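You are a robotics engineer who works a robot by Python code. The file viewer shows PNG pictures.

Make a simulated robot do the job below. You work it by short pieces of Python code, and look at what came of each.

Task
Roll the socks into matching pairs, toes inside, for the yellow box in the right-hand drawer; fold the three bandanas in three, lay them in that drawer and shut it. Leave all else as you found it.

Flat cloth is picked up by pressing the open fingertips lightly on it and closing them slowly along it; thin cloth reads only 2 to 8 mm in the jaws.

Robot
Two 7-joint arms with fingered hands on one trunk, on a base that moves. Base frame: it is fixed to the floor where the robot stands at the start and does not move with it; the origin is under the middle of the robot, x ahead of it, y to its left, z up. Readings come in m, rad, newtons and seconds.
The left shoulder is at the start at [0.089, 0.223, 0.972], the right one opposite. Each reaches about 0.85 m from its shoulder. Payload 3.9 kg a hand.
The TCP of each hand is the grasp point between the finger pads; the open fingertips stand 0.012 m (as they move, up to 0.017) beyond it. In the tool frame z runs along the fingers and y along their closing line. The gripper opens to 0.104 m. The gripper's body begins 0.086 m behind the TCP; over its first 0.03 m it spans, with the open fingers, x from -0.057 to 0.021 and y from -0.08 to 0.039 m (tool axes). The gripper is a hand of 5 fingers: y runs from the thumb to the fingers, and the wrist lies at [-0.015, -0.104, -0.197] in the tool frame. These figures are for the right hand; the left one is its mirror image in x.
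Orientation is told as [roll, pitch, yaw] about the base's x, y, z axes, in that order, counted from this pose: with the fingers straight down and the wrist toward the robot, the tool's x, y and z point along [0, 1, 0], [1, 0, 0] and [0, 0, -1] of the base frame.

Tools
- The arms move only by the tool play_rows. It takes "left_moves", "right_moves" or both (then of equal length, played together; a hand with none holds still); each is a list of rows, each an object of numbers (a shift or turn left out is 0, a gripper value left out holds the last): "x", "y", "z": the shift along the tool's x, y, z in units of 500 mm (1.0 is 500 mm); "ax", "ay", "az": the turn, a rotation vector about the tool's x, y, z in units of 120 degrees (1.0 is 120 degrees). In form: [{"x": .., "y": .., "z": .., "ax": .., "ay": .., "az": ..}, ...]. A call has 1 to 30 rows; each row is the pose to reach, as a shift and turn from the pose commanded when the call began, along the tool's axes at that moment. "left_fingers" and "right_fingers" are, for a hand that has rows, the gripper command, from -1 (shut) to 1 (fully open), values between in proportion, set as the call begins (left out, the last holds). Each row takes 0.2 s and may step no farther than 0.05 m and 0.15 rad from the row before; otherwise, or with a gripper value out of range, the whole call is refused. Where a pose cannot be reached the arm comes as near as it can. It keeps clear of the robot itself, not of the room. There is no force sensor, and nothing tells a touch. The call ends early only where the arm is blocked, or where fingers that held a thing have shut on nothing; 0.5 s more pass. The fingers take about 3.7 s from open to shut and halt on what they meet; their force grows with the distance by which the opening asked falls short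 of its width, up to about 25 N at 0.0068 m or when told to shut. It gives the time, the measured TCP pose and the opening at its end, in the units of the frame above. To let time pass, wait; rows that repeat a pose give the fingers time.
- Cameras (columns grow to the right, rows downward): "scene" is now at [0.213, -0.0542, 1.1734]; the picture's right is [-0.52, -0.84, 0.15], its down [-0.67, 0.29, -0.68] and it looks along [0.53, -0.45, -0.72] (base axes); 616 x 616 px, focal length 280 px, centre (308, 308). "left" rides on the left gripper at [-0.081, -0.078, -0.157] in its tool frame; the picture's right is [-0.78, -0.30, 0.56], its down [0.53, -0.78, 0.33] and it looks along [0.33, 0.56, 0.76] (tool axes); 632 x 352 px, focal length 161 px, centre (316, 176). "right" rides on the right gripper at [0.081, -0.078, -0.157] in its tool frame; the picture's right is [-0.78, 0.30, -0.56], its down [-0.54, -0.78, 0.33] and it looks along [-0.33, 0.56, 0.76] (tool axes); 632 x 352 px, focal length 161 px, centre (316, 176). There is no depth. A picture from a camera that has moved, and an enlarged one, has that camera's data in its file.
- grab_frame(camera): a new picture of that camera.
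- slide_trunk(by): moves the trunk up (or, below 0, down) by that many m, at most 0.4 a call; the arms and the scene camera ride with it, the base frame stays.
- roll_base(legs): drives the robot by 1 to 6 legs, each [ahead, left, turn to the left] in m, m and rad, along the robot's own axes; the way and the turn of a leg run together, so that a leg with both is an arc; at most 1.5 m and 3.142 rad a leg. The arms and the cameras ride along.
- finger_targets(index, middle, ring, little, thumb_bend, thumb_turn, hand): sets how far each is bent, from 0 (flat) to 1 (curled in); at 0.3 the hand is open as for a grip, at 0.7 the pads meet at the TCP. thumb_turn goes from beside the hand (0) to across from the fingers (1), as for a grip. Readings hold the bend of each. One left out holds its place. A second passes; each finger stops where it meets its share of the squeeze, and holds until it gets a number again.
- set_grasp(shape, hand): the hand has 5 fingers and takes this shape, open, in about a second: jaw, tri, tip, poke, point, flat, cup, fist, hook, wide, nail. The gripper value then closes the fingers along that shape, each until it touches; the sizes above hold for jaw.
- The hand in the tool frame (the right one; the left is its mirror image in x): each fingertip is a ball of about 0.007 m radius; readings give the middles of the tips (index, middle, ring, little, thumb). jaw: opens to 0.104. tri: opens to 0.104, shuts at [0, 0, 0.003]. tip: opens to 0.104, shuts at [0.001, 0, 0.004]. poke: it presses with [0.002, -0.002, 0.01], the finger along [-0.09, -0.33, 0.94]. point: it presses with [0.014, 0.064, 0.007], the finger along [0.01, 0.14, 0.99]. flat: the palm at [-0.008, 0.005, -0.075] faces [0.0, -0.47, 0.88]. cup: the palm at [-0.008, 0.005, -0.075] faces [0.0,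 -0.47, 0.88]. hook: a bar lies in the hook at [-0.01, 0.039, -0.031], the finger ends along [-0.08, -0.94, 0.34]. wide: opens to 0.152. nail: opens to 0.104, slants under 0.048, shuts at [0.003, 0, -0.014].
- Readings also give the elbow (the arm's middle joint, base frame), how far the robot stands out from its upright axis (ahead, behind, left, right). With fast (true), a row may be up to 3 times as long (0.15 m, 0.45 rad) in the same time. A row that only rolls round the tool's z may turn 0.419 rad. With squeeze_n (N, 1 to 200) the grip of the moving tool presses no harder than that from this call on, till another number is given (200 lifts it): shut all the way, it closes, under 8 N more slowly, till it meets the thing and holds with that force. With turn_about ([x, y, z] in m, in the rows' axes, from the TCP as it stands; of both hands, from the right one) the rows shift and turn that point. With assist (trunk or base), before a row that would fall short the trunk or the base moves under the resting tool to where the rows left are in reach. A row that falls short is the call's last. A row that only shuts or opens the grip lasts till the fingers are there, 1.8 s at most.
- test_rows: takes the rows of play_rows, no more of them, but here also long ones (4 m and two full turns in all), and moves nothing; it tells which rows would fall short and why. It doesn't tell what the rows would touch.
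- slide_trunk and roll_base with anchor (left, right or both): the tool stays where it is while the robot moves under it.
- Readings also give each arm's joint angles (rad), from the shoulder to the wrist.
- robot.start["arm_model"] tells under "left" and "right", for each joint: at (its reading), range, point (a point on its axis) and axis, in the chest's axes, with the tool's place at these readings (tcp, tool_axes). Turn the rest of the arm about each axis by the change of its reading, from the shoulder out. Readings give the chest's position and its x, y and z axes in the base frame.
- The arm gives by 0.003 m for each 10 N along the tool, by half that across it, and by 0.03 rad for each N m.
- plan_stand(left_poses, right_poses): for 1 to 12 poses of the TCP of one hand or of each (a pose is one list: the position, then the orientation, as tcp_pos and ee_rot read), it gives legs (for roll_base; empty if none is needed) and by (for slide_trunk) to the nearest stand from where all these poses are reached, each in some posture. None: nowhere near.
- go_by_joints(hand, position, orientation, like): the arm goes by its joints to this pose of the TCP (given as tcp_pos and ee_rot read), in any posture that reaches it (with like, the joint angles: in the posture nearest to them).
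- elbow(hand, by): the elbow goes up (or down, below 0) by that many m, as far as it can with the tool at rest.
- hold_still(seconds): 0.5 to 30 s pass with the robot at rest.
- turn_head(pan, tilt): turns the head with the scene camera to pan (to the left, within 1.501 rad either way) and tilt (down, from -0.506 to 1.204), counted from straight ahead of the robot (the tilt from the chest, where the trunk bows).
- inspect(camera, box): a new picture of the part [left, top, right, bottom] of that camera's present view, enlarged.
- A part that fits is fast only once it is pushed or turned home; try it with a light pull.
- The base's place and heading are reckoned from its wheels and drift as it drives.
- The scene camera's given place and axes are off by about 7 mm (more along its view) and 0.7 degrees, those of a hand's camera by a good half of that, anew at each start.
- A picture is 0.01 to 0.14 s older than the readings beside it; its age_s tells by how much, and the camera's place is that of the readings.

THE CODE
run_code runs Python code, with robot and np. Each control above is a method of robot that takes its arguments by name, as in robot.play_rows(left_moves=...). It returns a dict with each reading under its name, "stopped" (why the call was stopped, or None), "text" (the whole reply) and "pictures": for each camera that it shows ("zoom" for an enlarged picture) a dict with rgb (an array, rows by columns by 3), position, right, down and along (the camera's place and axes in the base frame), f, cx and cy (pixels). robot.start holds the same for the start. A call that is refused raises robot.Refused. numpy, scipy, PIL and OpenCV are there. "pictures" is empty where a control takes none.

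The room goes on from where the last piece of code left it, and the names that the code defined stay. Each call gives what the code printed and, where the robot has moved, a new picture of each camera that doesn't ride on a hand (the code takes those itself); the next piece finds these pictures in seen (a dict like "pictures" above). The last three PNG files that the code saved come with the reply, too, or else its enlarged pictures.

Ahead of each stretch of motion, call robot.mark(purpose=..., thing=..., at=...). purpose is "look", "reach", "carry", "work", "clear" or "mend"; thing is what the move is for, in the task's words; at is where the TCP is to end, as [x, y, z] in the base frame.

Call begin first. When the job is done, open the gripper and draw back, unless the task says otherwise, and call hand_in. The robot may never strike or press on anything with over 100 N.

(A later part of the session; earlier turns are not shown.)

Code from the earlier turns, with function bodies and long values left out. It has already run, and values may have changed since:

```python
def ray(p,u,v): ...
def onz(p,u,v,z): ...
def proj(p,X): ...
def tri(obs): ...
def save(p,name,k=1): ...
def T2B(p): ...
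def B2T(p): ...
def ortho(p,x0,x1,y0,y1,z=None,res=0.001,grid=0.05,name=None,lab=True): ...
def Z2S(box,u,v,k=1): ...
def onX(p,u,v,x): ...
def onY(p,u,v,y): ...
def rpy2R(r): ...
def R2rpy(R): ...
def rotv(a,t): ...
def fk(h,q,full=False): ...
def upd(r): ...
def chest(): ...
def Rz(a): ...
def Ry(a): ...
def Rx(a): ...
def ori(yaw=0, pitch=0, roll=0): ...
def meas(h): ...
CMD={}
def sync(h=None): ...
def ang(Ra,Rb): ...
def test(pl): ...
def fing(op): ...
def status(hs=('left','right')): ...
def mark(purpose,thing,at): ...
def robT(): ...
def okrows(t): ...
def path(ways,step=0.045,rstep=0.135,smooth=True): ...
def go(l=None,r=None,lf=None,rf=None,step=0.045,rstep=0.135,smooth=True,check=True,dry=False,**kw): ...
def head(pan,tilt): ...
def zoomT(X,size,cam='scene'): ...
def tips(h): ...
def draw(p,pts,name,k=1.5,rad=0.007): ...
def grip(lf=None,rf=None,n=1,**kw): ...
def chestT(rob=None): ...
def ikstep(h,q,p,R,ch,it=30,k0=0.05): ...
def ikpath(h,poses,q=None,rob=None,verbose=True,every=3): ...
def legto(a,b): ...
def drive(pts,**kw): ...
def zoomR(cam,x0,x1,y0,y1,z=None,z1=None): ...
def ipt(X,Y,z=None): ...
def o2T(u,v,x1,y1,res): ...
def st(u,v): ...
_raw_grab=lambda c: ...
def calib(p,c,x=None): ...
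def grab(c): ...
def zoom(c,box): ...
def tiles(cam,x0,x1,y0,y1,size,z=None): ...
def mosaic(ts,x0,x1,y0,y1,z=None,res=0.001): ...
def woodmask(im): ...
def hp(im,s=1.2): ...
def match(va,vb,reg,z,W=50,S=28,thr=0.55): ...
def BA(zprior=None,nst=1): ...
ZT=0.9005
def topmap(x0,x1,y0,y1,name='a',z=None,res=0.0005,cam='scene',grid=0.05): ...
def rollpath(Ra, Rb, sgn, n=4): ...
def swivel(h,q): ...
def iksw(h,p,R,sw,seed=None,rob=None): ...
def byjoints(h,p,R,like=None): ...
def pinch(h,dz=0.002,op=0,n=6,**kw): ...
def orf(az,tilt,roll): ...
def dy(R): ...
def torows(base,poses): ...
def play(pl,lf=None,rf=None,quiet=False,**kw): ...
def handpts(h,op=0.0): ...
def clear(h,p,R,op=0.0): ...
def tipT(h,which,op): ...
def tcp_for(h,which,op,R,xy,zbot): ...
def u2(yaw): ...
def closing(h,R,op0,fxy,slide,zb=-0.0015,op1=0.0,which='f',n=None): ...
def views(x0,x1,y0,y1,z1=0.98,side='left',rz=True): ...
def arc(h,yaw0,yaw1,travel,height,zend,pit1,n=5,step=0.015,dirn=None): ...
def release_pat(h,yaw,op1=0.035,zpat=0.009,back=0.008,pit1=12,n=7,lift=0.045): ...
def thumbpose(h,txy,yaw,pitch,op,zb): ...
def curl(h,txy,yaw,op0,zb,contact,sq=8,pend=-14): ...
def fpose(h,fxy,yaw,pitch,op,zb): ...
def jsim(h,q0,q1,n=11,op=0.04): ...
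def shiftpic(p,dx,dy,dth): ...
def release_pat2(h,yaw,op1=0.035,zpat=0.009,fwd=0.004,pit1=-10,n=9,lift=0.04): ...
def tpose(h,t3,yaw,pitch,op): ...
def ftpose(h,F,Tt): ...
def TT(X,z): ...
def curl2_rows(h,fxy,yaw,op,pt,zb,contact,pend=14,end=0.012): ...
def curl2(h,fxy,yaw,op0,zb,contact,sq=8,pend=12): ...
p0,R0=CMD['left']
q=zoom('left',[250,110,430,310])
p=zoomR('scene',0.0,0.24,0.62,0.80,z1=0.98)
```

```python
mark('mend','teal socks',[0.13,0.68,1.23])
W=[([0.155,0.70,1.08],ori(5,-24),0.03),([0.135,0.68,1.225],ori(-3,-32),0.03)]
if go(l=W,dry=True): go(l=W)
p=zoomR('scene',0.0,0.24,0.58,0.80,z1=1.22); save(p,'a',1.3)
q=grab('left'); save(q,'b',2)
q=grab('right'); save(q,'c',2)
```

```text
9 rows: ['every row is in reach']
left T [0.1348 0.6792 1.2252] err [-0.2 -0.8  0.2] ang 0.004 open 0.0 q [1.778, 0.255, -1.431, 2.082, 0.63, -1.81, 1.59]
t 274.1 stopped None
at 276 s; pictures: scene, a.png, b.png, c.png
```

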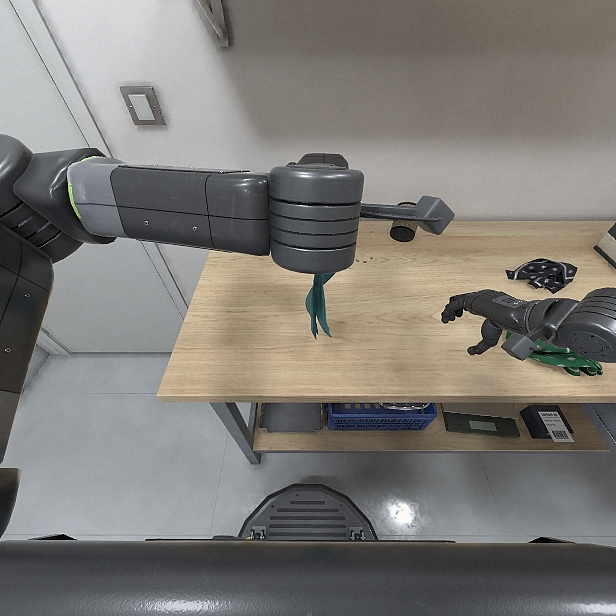

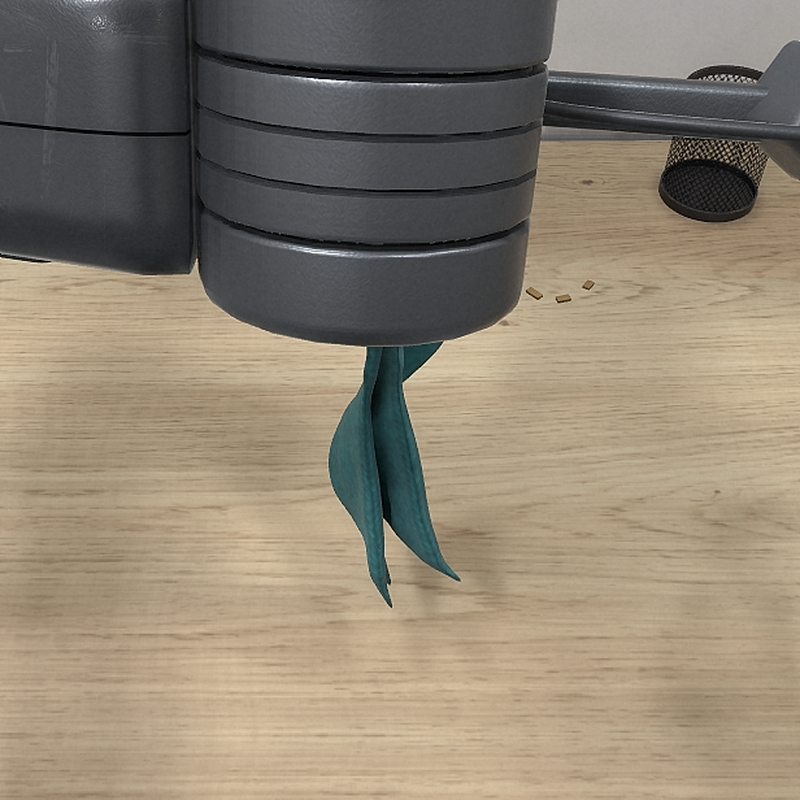

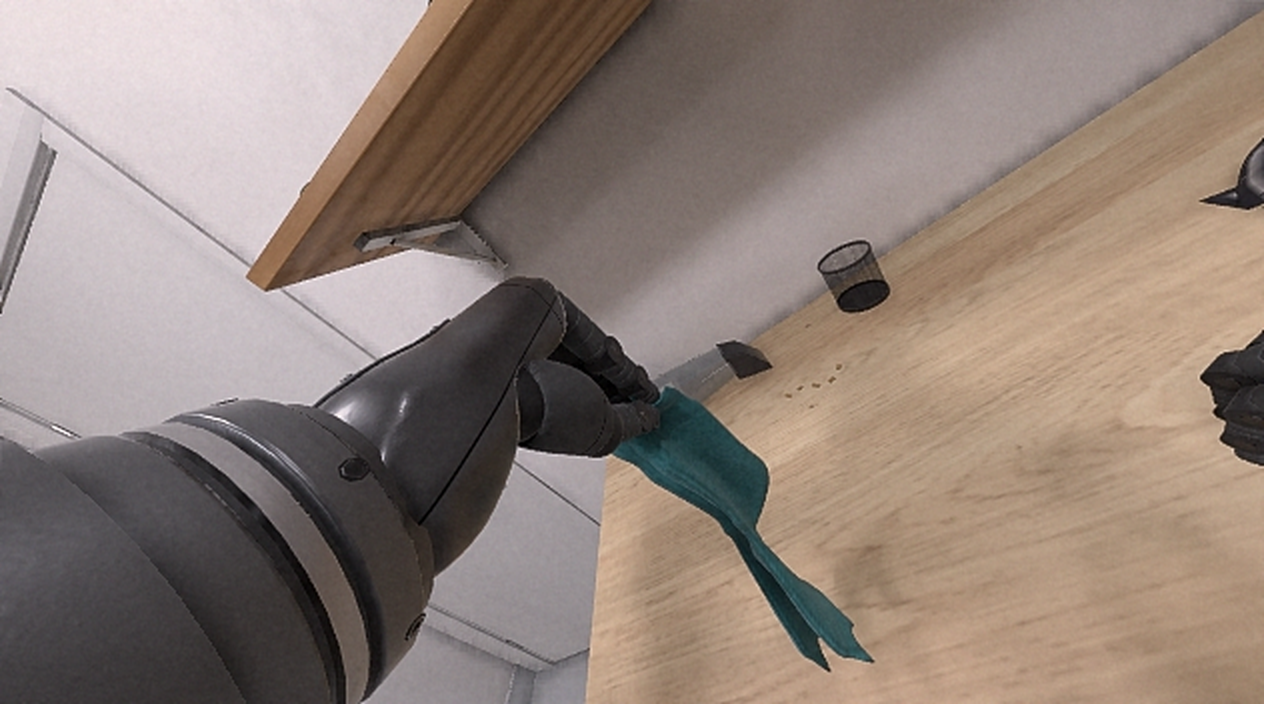

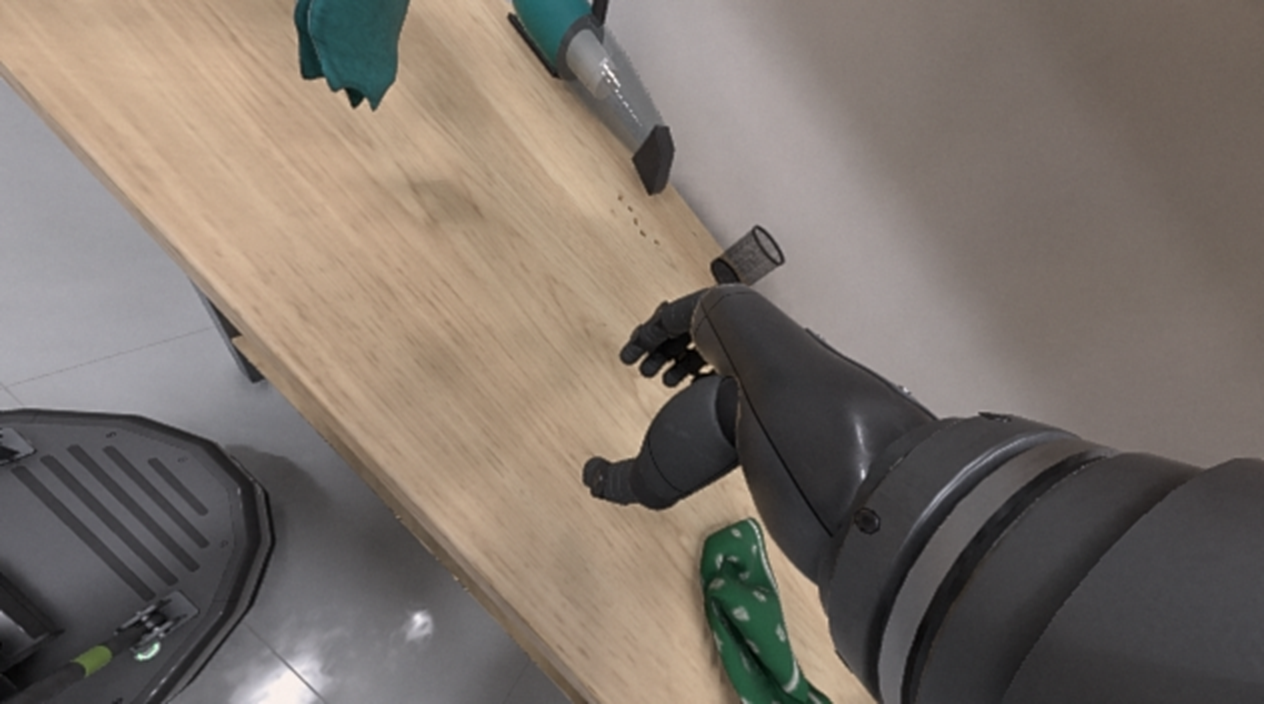

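```python
ps=zoom('scene',[285,260,355,350]); save(ps,'a',1.3)
pl_=zoom('left',[295,180,455,345]); save(pl_,'b',1.4)
pr=zoom('right',[120,0,230,70]); save(pr,'c',1.3)
for p in(ps,pl_,pr): print(p['rgb'].shape,B2T(p['position']))
```

```text
(616, 616, 3) [-0.2497  0.7081  1.4556]
(352, 632, 3) [-0.0189  0.6088  1.3144]
(352, 632, 3) [-0.0454  0.4421  1.1458]
at 277 s; pictures: a.png, b.png, c.png
```

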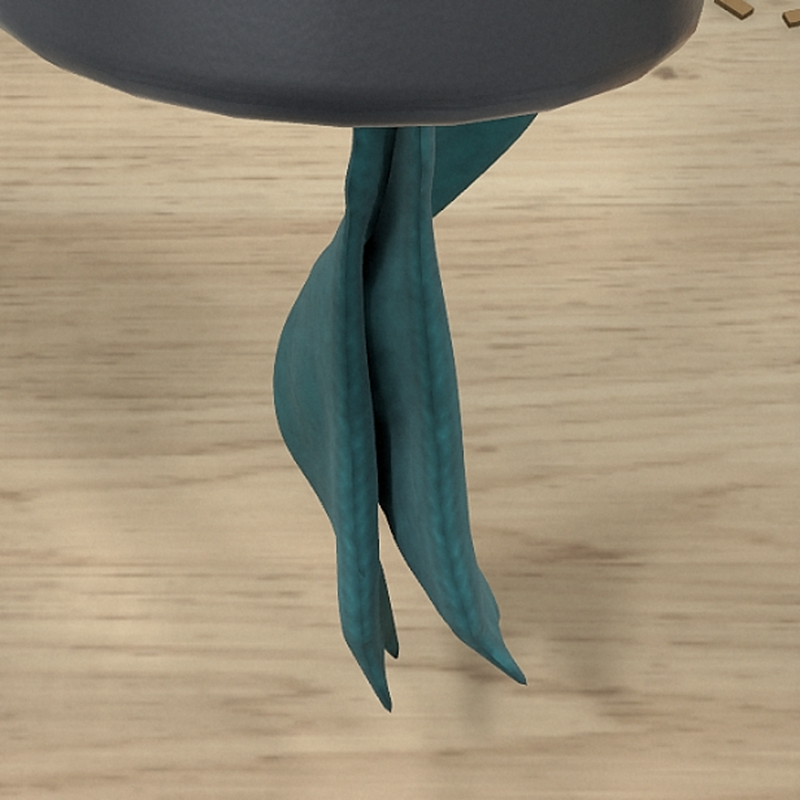

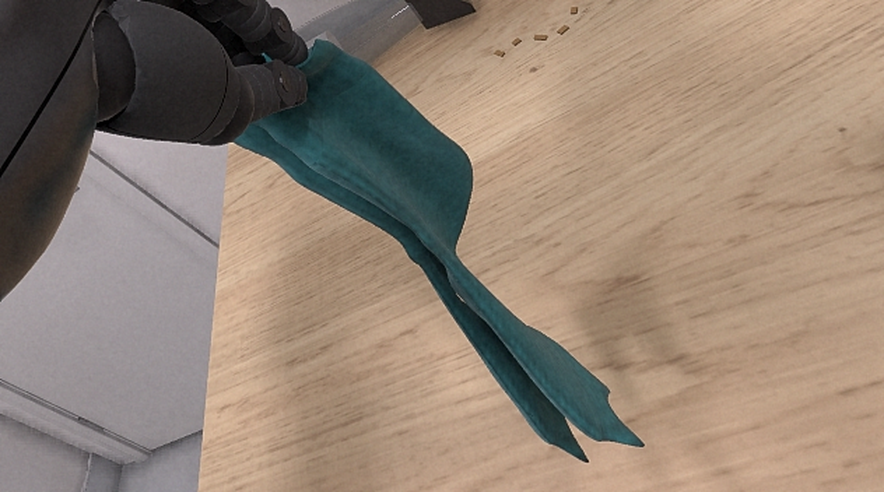

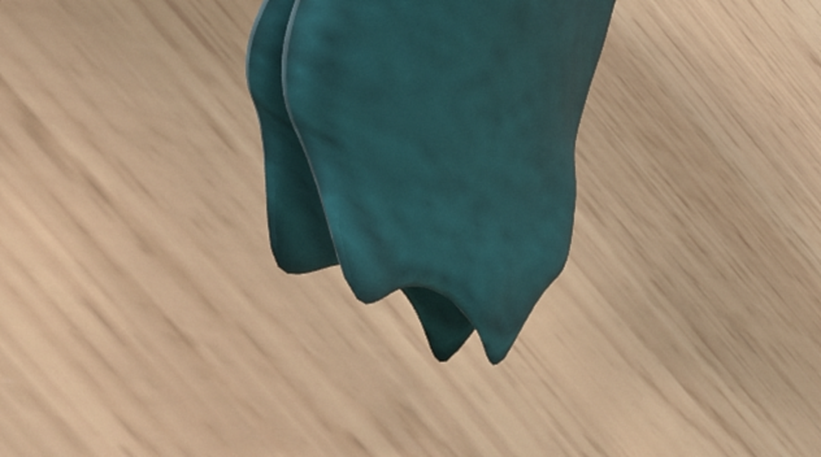

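```python
def t3(*obs):
    X,e=tri([(p,u/k,v/k) for p,u,v,k in obs]); return B2T(X).round(4),np.round(e,4)
print('bot near',t3((ps,390,711,1.3),(pl_,587,461,1.4),(pr,290,272,1.3)))
print('top near',t3((ps,526,684,1.3),(pl_,644,446,1.4),(pr,367,302,1.3)))
print('bot far',t3((ps,396,657,1.3),(pr,443,360,1.3)))
print('top far',t3((pl_,609,392,1.4),(pr,496,363,1.3)))
```

```text
bot near (array([0.0861, 0.6865, 0.9635]), array([0.0002, 0.0004, 0.0005]))
top near (array([0.0803, 0.6557, 0.9827]), array([0.0004, 0.0007, 0.0007]))
bot far (array([0.1119, 0.6842, 0.9497]), array([0.0002, 0.0002]))
top far (array([0.1057, 0.6599, 0.9697]), array([0.0003, 0.0003]))
at 277 s; pictures: none, as the robot has not moved
```

```python
mark('mend','teal socks',[0.085,0.64,1.19])
W=[([0.085,0.64,1.192],ori(-72,-28),0.02)]
if go(l=W,dry=True,rstep=0.11): go(l=W,rstep=0.11)
ps=zoomR('scene',0.0,0.16,0.58,0.76,z1=1.1); save(ps,'a',1.3)
pl_=grab('left'); save(pl_,'b',2)
pr=grab('right'); save(pr,'c',2)
```

```text
11 rows: ['every row is in reach']
left T [0.0849 0.64   1.1917] err [-0.1 -0.  -0.3] ang 0.003 open 0.0 q [1.689, 0.625, -1.456, 2.0, 1.497, -0.576, 0.257]
t 280.1 stopped None
at 281 s; pictures: scene, a.png, b.png, c.png
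```

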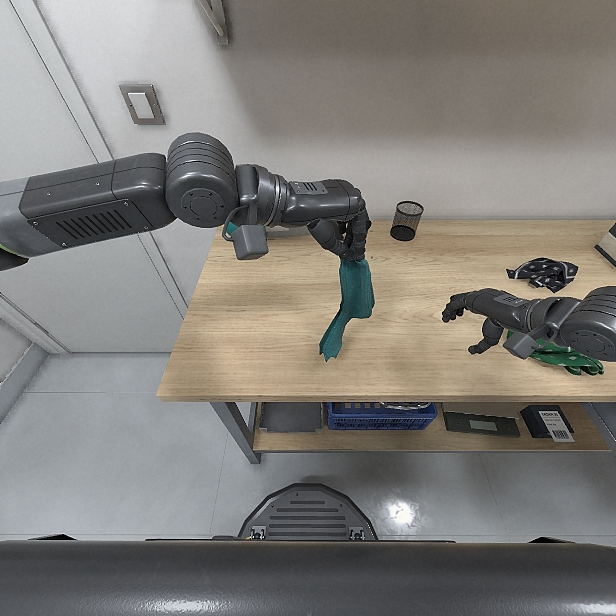

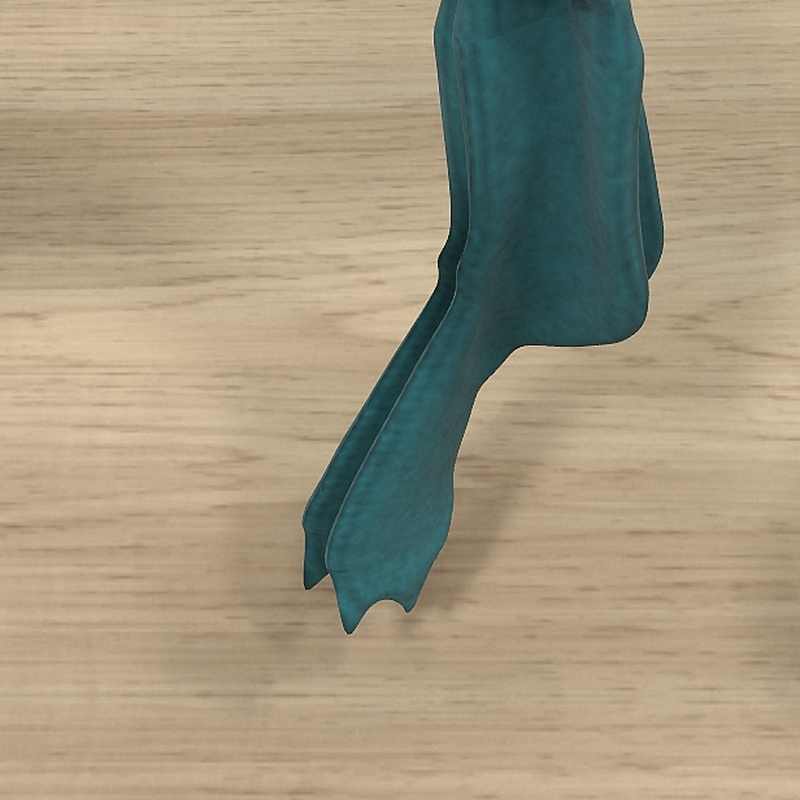

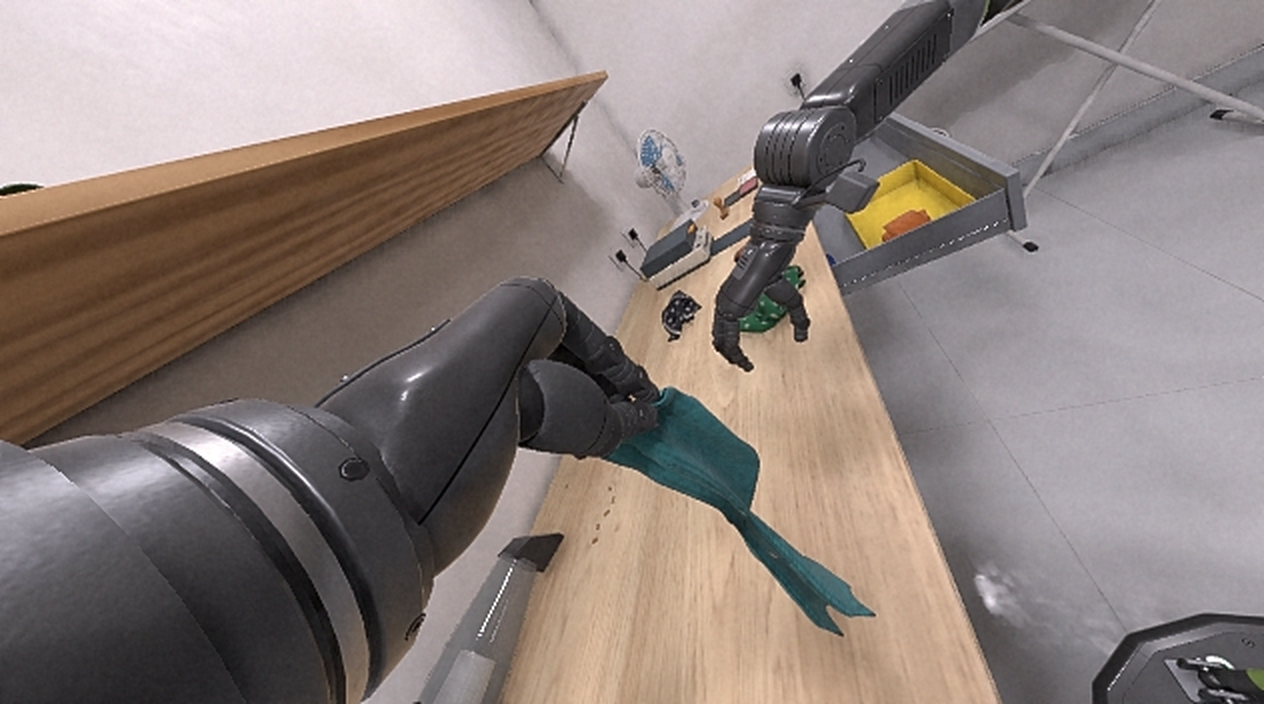

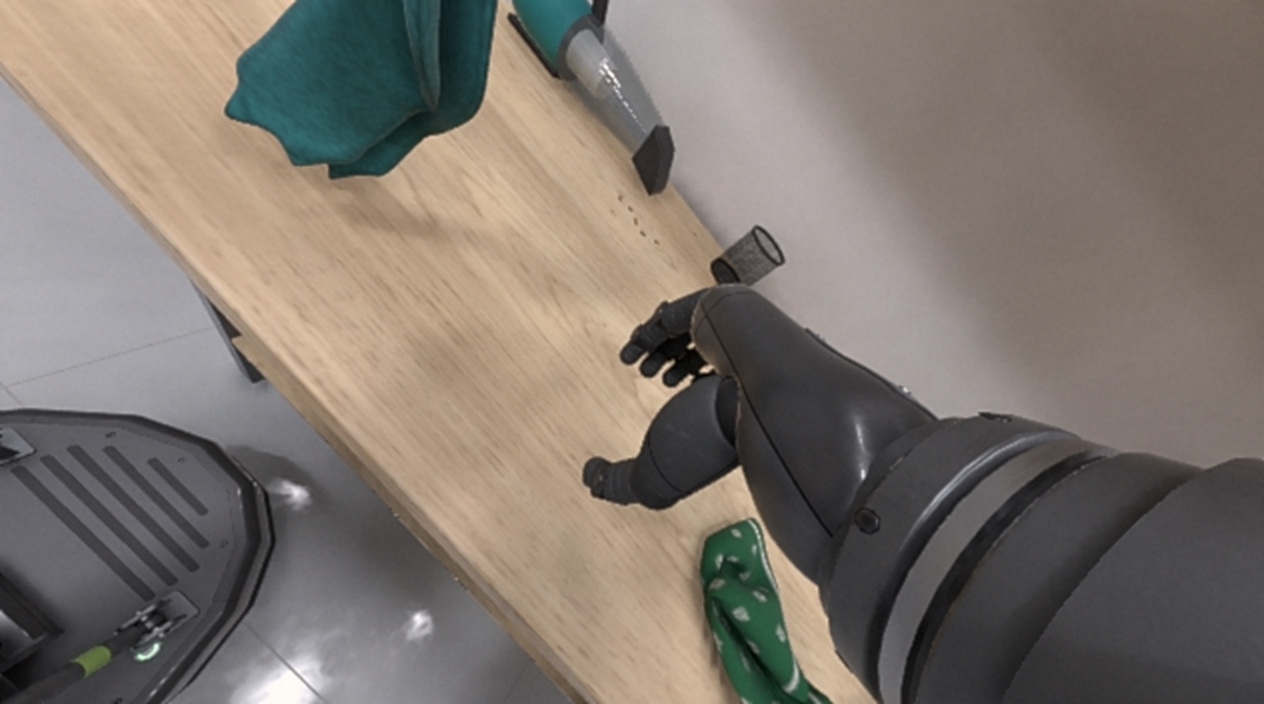

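```python
mark('mend','teal socks',[0.30,0.675,0.955])
W=[([0.11,0.647,1.168],ori(-68,-28),0.018),([0.145,0.655,1.125],ori(-58,-27),0.022),([0.20,0.665,1.06],ori(-38,-24),0.028),([0.265,0.675,0.995],ori(-14,-20),0.028),([0.30,0.68,0.96],ori(0,-16),0.02)]
if go(l=W,dry=True): go(l=W)
ps=topmap(0.0,0.36,0.58,0.80,'a',z=ZT+0.006,res=0.0004,grid=0.02)
pl_=grab('left'); save(pl_,'b',2)
pr=zoom('right',[60,0,330,150]); save(pr,'c',1.6)
```

```text
14 rows: ['every row is in reach']
left T [0.3004 0.6804 0.9589] err [ 0.4  0.4 -1.1] ang 0.003 open 0.0 q [1.223, 0.14, -1.44, 1.295, 0.33, -1.216, 1.318]
t 284.3 stopped None
at 287 s; pictures: scene, a.png, b.png, c.png
```

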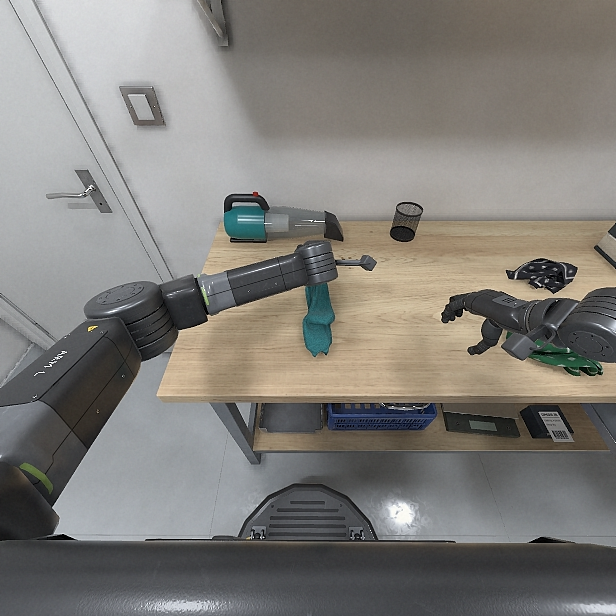

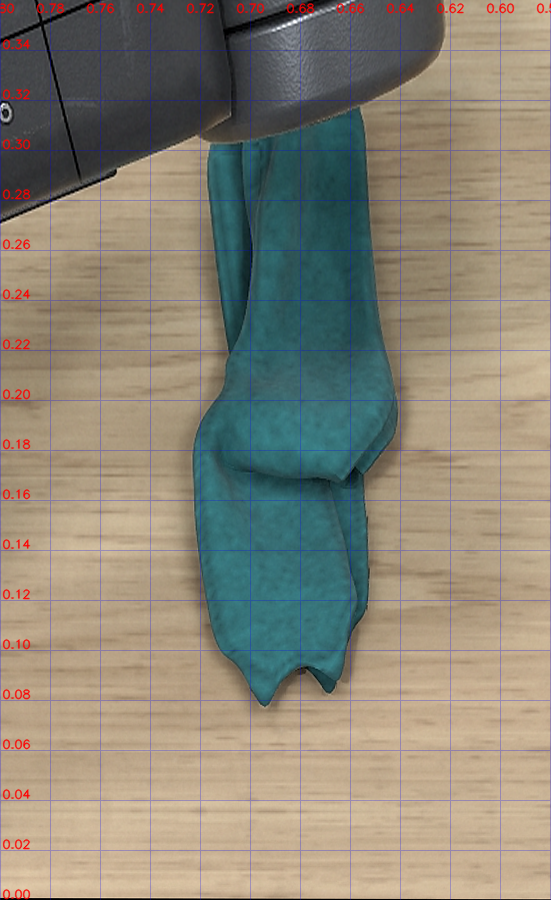

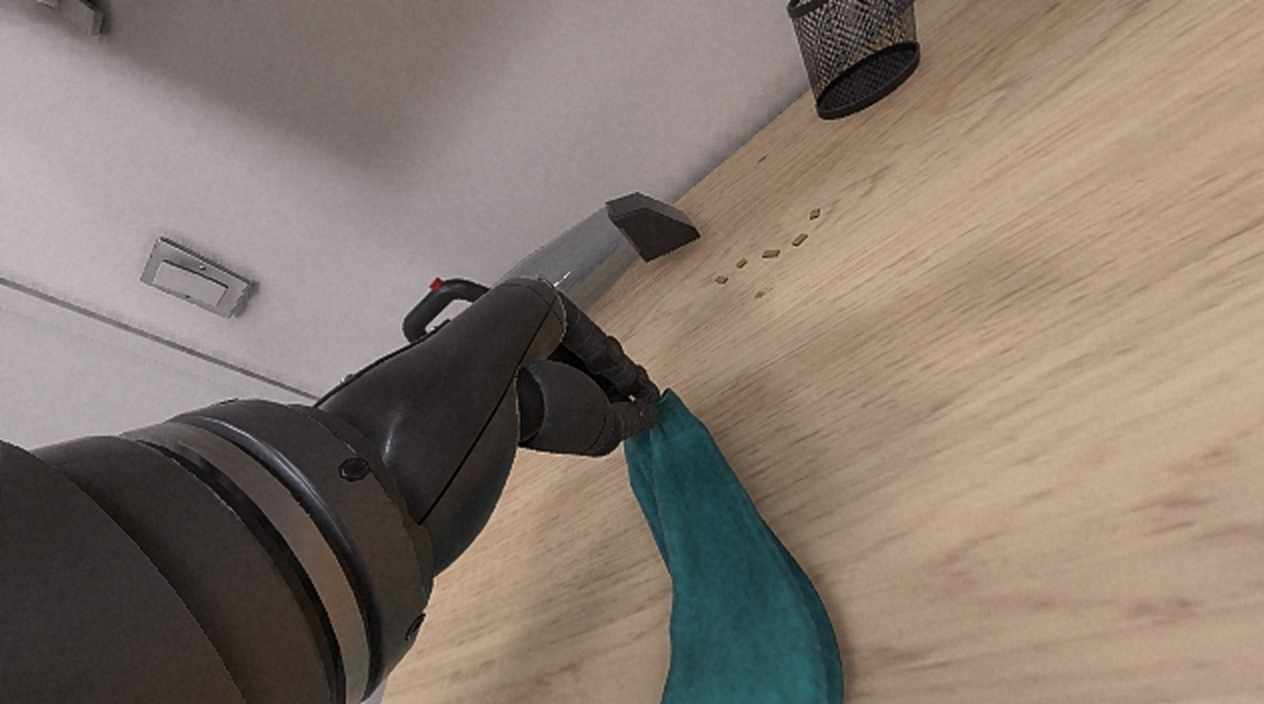

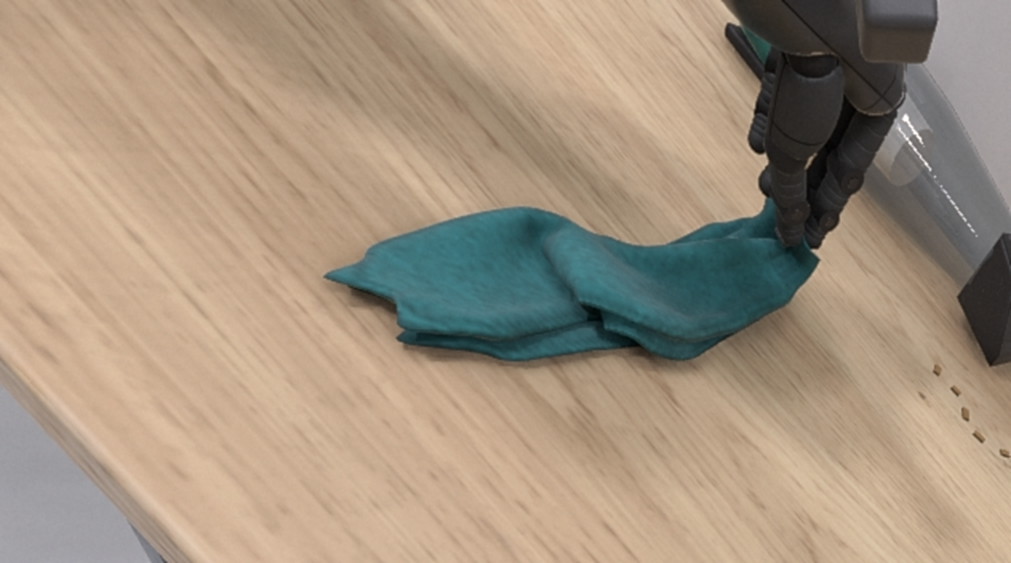

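```python
mark('mend','teal socks',[0.32,0.692,0.924])
go(l=[([0.314,0.688,0.94],ori(6,-14),0.015),([0.322,0.692,0.924],ori(8,-12),0.012)],quiet=True)
p0,R0=CMD['left']
play({'left':[(p0+[0.004,0,0.001],R0),(p0+[0.008,0,0.004],R0),(p0+[0.009,0,0.012],R0),(p0+[0.006,0,0.03],R0)]},lf=0.036,quiet=True)
mark('reach','teal socks',[0.10,0.68,0.96])
go(l=[([0.28,0.69,0.985],ori(5,-12)),([0.14,0.68,0.98],ori(0,-8)),([0.102,0.678,0.96],ori(0,-6),0.025)])
ps=topmap(0.0,0.36,0.58,0.80,'a',z=ZT+0.006,res=0.0004,grid=0.02)
pl_=topmap(0.04,0.36,0.6,0.76,'b',z=ZT+0.006,res=0.0003,grid=0.02,cam='left')
pr=zoom('right',[120,0,330,130]); save(pr,'c',1.6)
```

```text
left T [0.1014 0.6785 0.9597] err [-0.6  0.5 -0.3] ang 0.006 open 0.0336 q [1.138, 0.241, -1.475, 1.955, 0.405, -1.74, 1.546]
t 291.9 stopped None
at 292 s; pictures: scene, a.png, b.png, c.png
```

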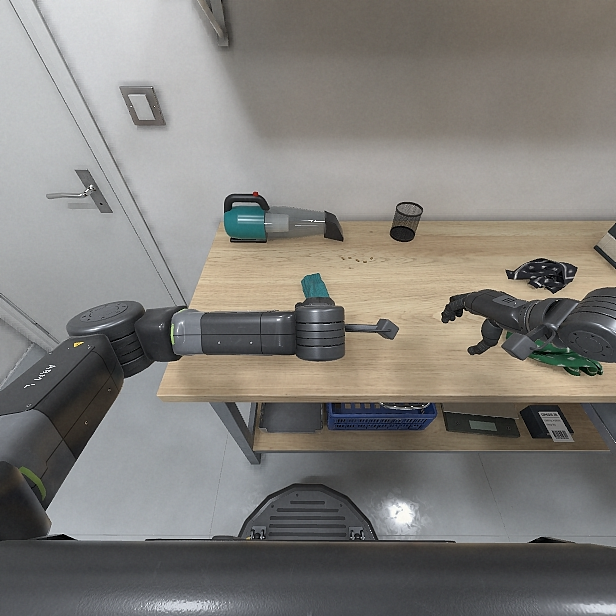

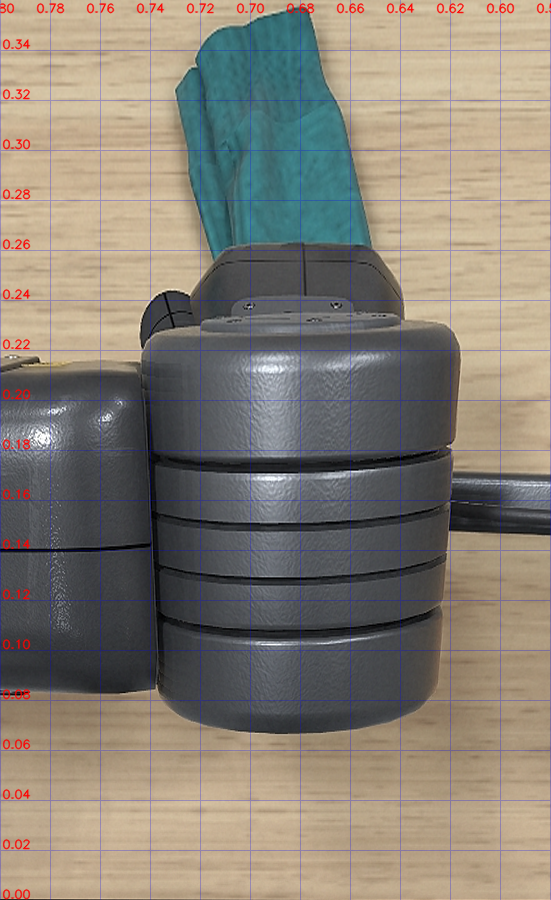

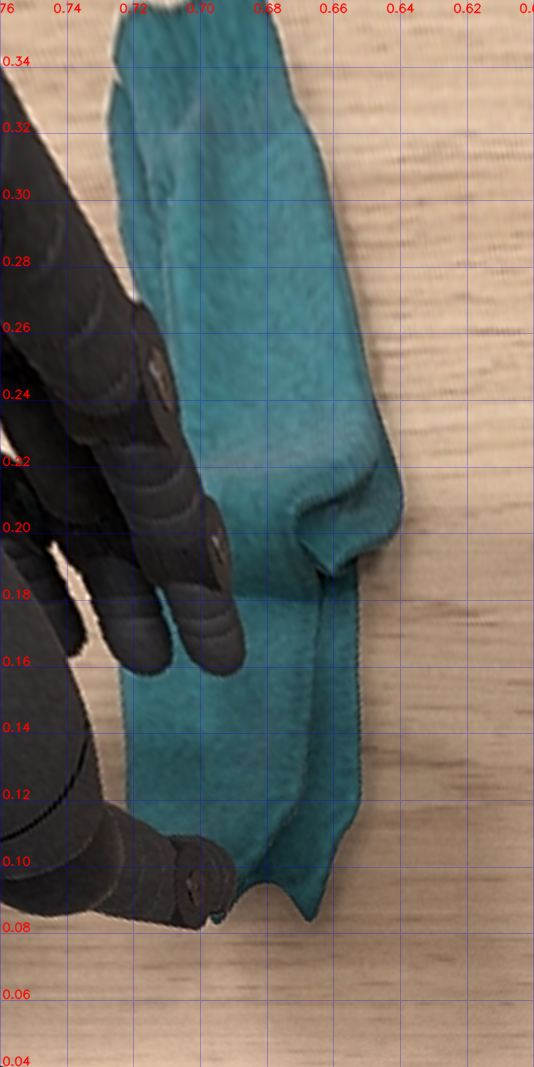

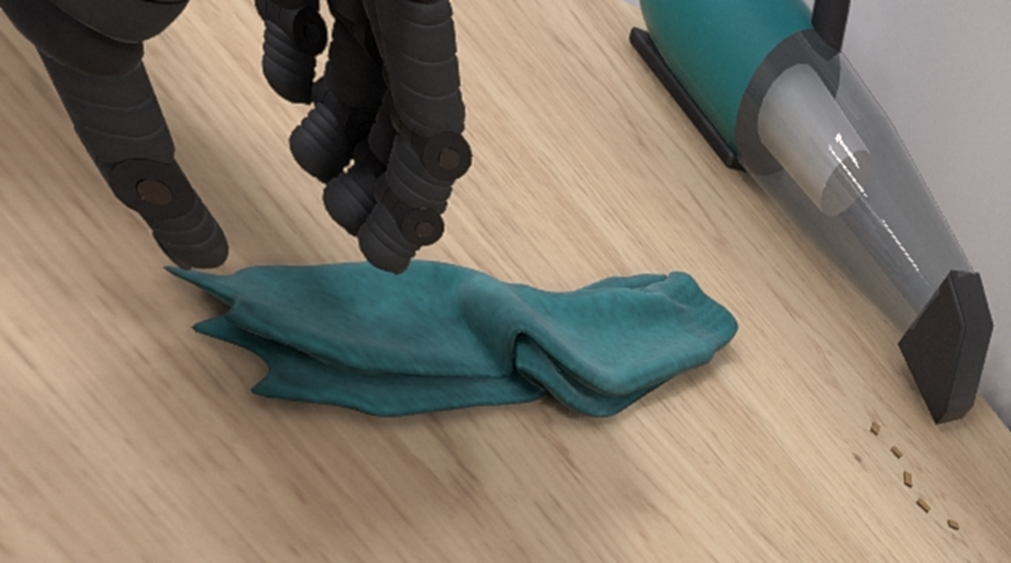

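```python
def curl2_rows(h,fxy,yaw,op,pt,zb,contact,pend=14,end=0.012,tb=0.0005):
    def pit(op,dh): return -float(np.degrees(np.arcsin(np.clip(dh/(op+0.0154),-0.9,0.9))))
    rows=[]
    while True:
        op=max(end,op-0.0056)
        tgt=pit(op,zb+0.0012-tb) if op>=contact-0.003 else pend
        pt=float(np.clip(tgt,pt-7.5,pt+7.5)); rows.append(fpose(h,fxy,yaw,pt,op,zb))
        if op<=end and abs(pt-pend)<1: break
    rows.append((rows[-1][0]+[0,0,0.002],rows[-1][1]))
    return rows
def curl2(h,fxy,yaw,op0,zb,contact,sq=8,pend=12,tb=0.0005,end=0.012):
    pt=-float(np.degrees(np.arcsin((zb+0.0012-tb)/(op0+0.0154))))
    p0,R0g=fpose(h,fxy,yaw,pt,op0,zb)
    key='lf' if h=='left' else 'rf'; hk='l' if h=='left' else 'r'
    go(**{hk:[(p0+[0,0,0.028],R0g,0.02),(p0+[0,0,0.012],R0g,0.015),(p0,R0g,0.008)],key:op0},quiet=True)
    print(B2T(np.array(tips(h))).round(4)[[0,1,4]])
    play({h:curl2_rows(h,fxy,yaw,op0,pt,zb,contact,pend,end,tb)},**{key:0},squeeze_n=sq)
    print(B2T(np.array(tips(h))).round(4)[[0,1,4]])
mark('work','teal socks',[0.12,0.68,0.918])
curl2('left',[0.128,0.680],0,0.036,0.003,0.015,sq=9,pend=5,tb=-0.001,end=0.006)
q=zoom('left',[260,130,420,290]); save(q,'b',1.4)
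pr=zoom('right',[140,10,310,120]); save(pr,'c',1.6)
```

```text
[[0.1262 0.6727 0.9142]
 [0.1261 0.6905 0.9138]
 [0.0771 0.6785 0.9108]]
left T [0.117  0.6786 0.9185] err [-0.7  0.6 -0.6] ang 0.003 open 0.0 q [1.105, 0.23, -1.428, 1.765, 0.56, -1.614, 1.435]
t 295.2 stopped None
[[0.1201 0.6729 0.9136]
 [0.12   0.6897 0.9146]
 [0.1065 0.6794 0.9155]]
at 295 s; pictures: scene, b.png, c.png
```

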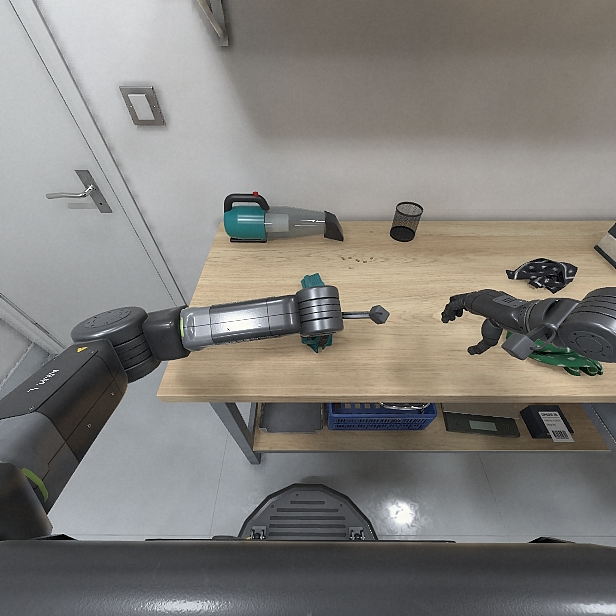

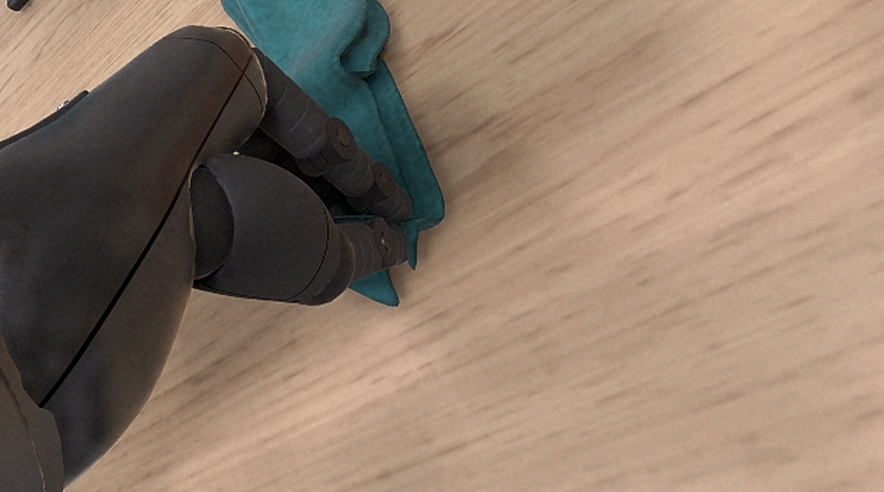

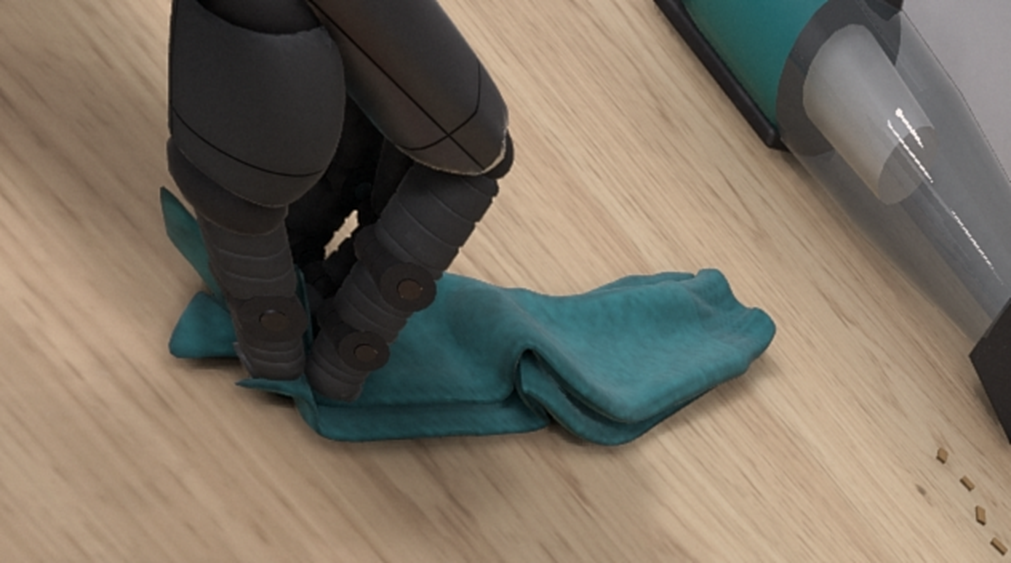

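```python
mark('work','teal socks',[0.03,0.68,0.94])
go(l=[([0.108,0.679,0.932],ori(0,5),0.01),([0.07,0.68,0.938],ori(0,8),0.025),([0.03,0.682,0.938],ori(0,12),0.025)])
q=zoom('left',[260,100,440,290]); save(q,'b',1.4)
pr=zoom('right',[60,0,300,130]); save(pr,'c',1.6)
ps=topmap(-0.03,0.30,0.58,0.80,'a',z=ZT+0.006,res=0.0004,grid=0.02)
```

```text
left T [0.0297 0.6815 0.9381] err [-0.3 -0.5  0.1] ang 0.004 open 0.0 q [1.073, 0.234, -1.396, 1.993, 0.682, -1.824, 1.559]
t 297.5 stopped None
at 298 s; pictures: scene, b.png, c.png, a.png
```

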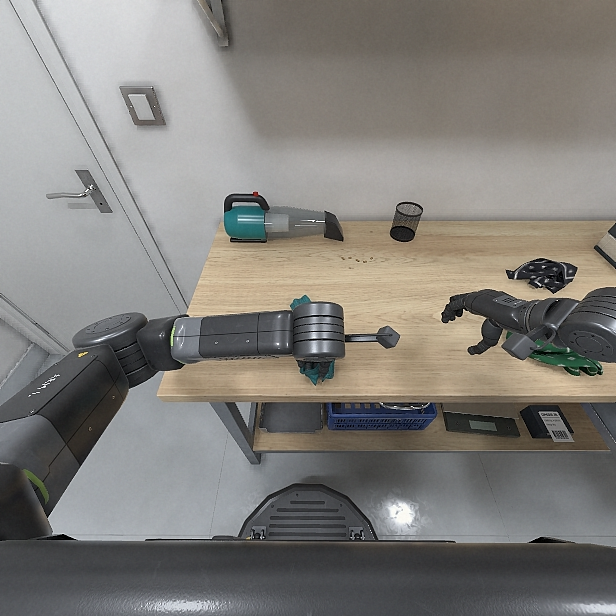

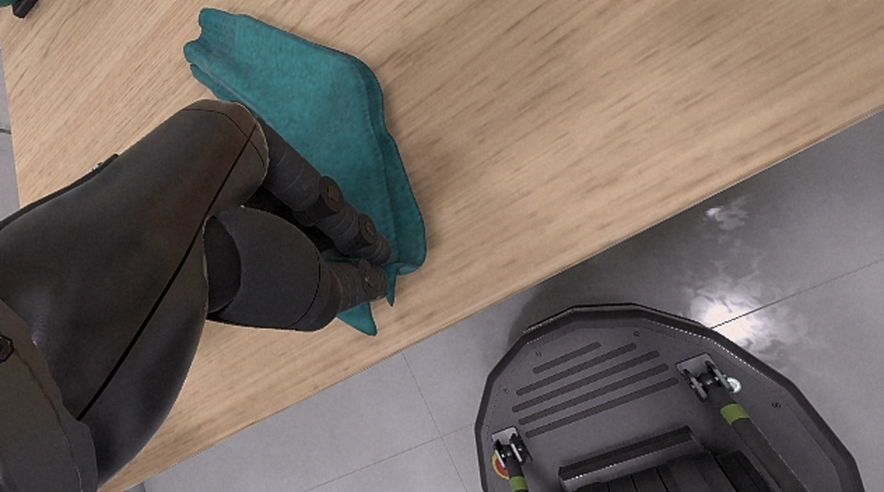

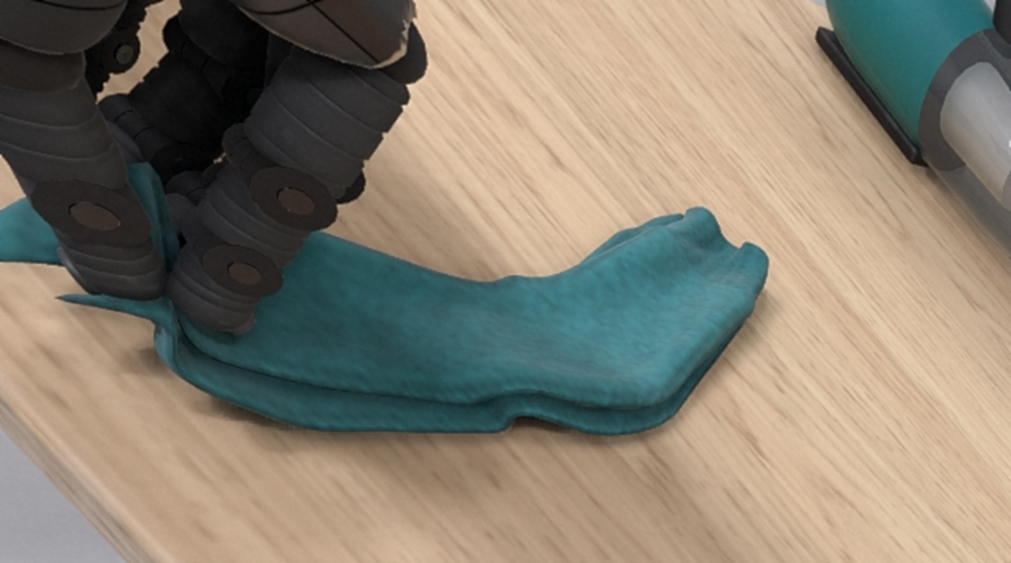

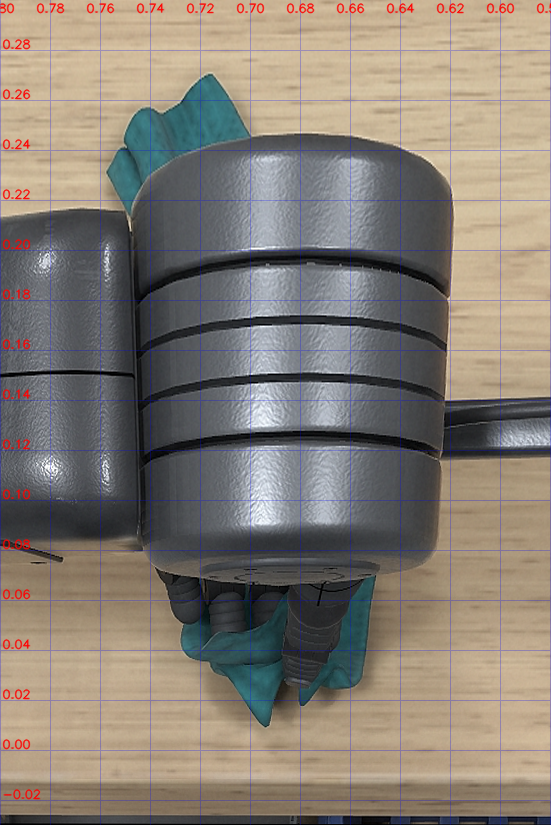

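```python
pl_=topmap(0.0,0.3,0.6,0.78,'c',z=ZT+0.006,res=0.0004,grid=0.02,cam='left')
mark('work','teal socks',[0.092,0.675,0.928])
W=arc('left',0,-6,0.062,0.014,0.928,48,dirn=u2(-6))
print([w[0].round(3) for w in W])
if go(l=W,dry=True): go(l=W)
print(B2T(np.array(tips('left'))).round(4))
pr=zoom('right',[100,0,300,120]); save(pr,'b',1.6)
ps=topmap(0.0,0.20,0.60,0.77,'a',z=ZT+0.012,res=0.00025,grid=0.02)
```

```text
[array([0.036, 0.681, 0.944]), array([0.051, 0.68 , 0.947]), array([0.07 , 0.678, 0.945]), array([0.086, 0.676, 0.938]), array([0.092, 0.676, 0.928])]
6 rows: ['every row is in reach']
left T [0.0923 0.6753 0.9278] err [ 0.6 -0.2 -0.2] ang 0.005 open 0.0 q [1.218, 0.056, -1.332, 1.148, 1.314, -1.726, 0.953]
t 299.3 stopped None
[[0.0907 0.6679 0.9237]
 [0.0924 0.6879 0.9224]
 [0.0957 0.703  0.9276]
 [0.1072 0.717  0.9348]
 [0.0837 0.6762 0.931 ]]
at 299 s; pictures: scene, c.png, b.png, a.png
```

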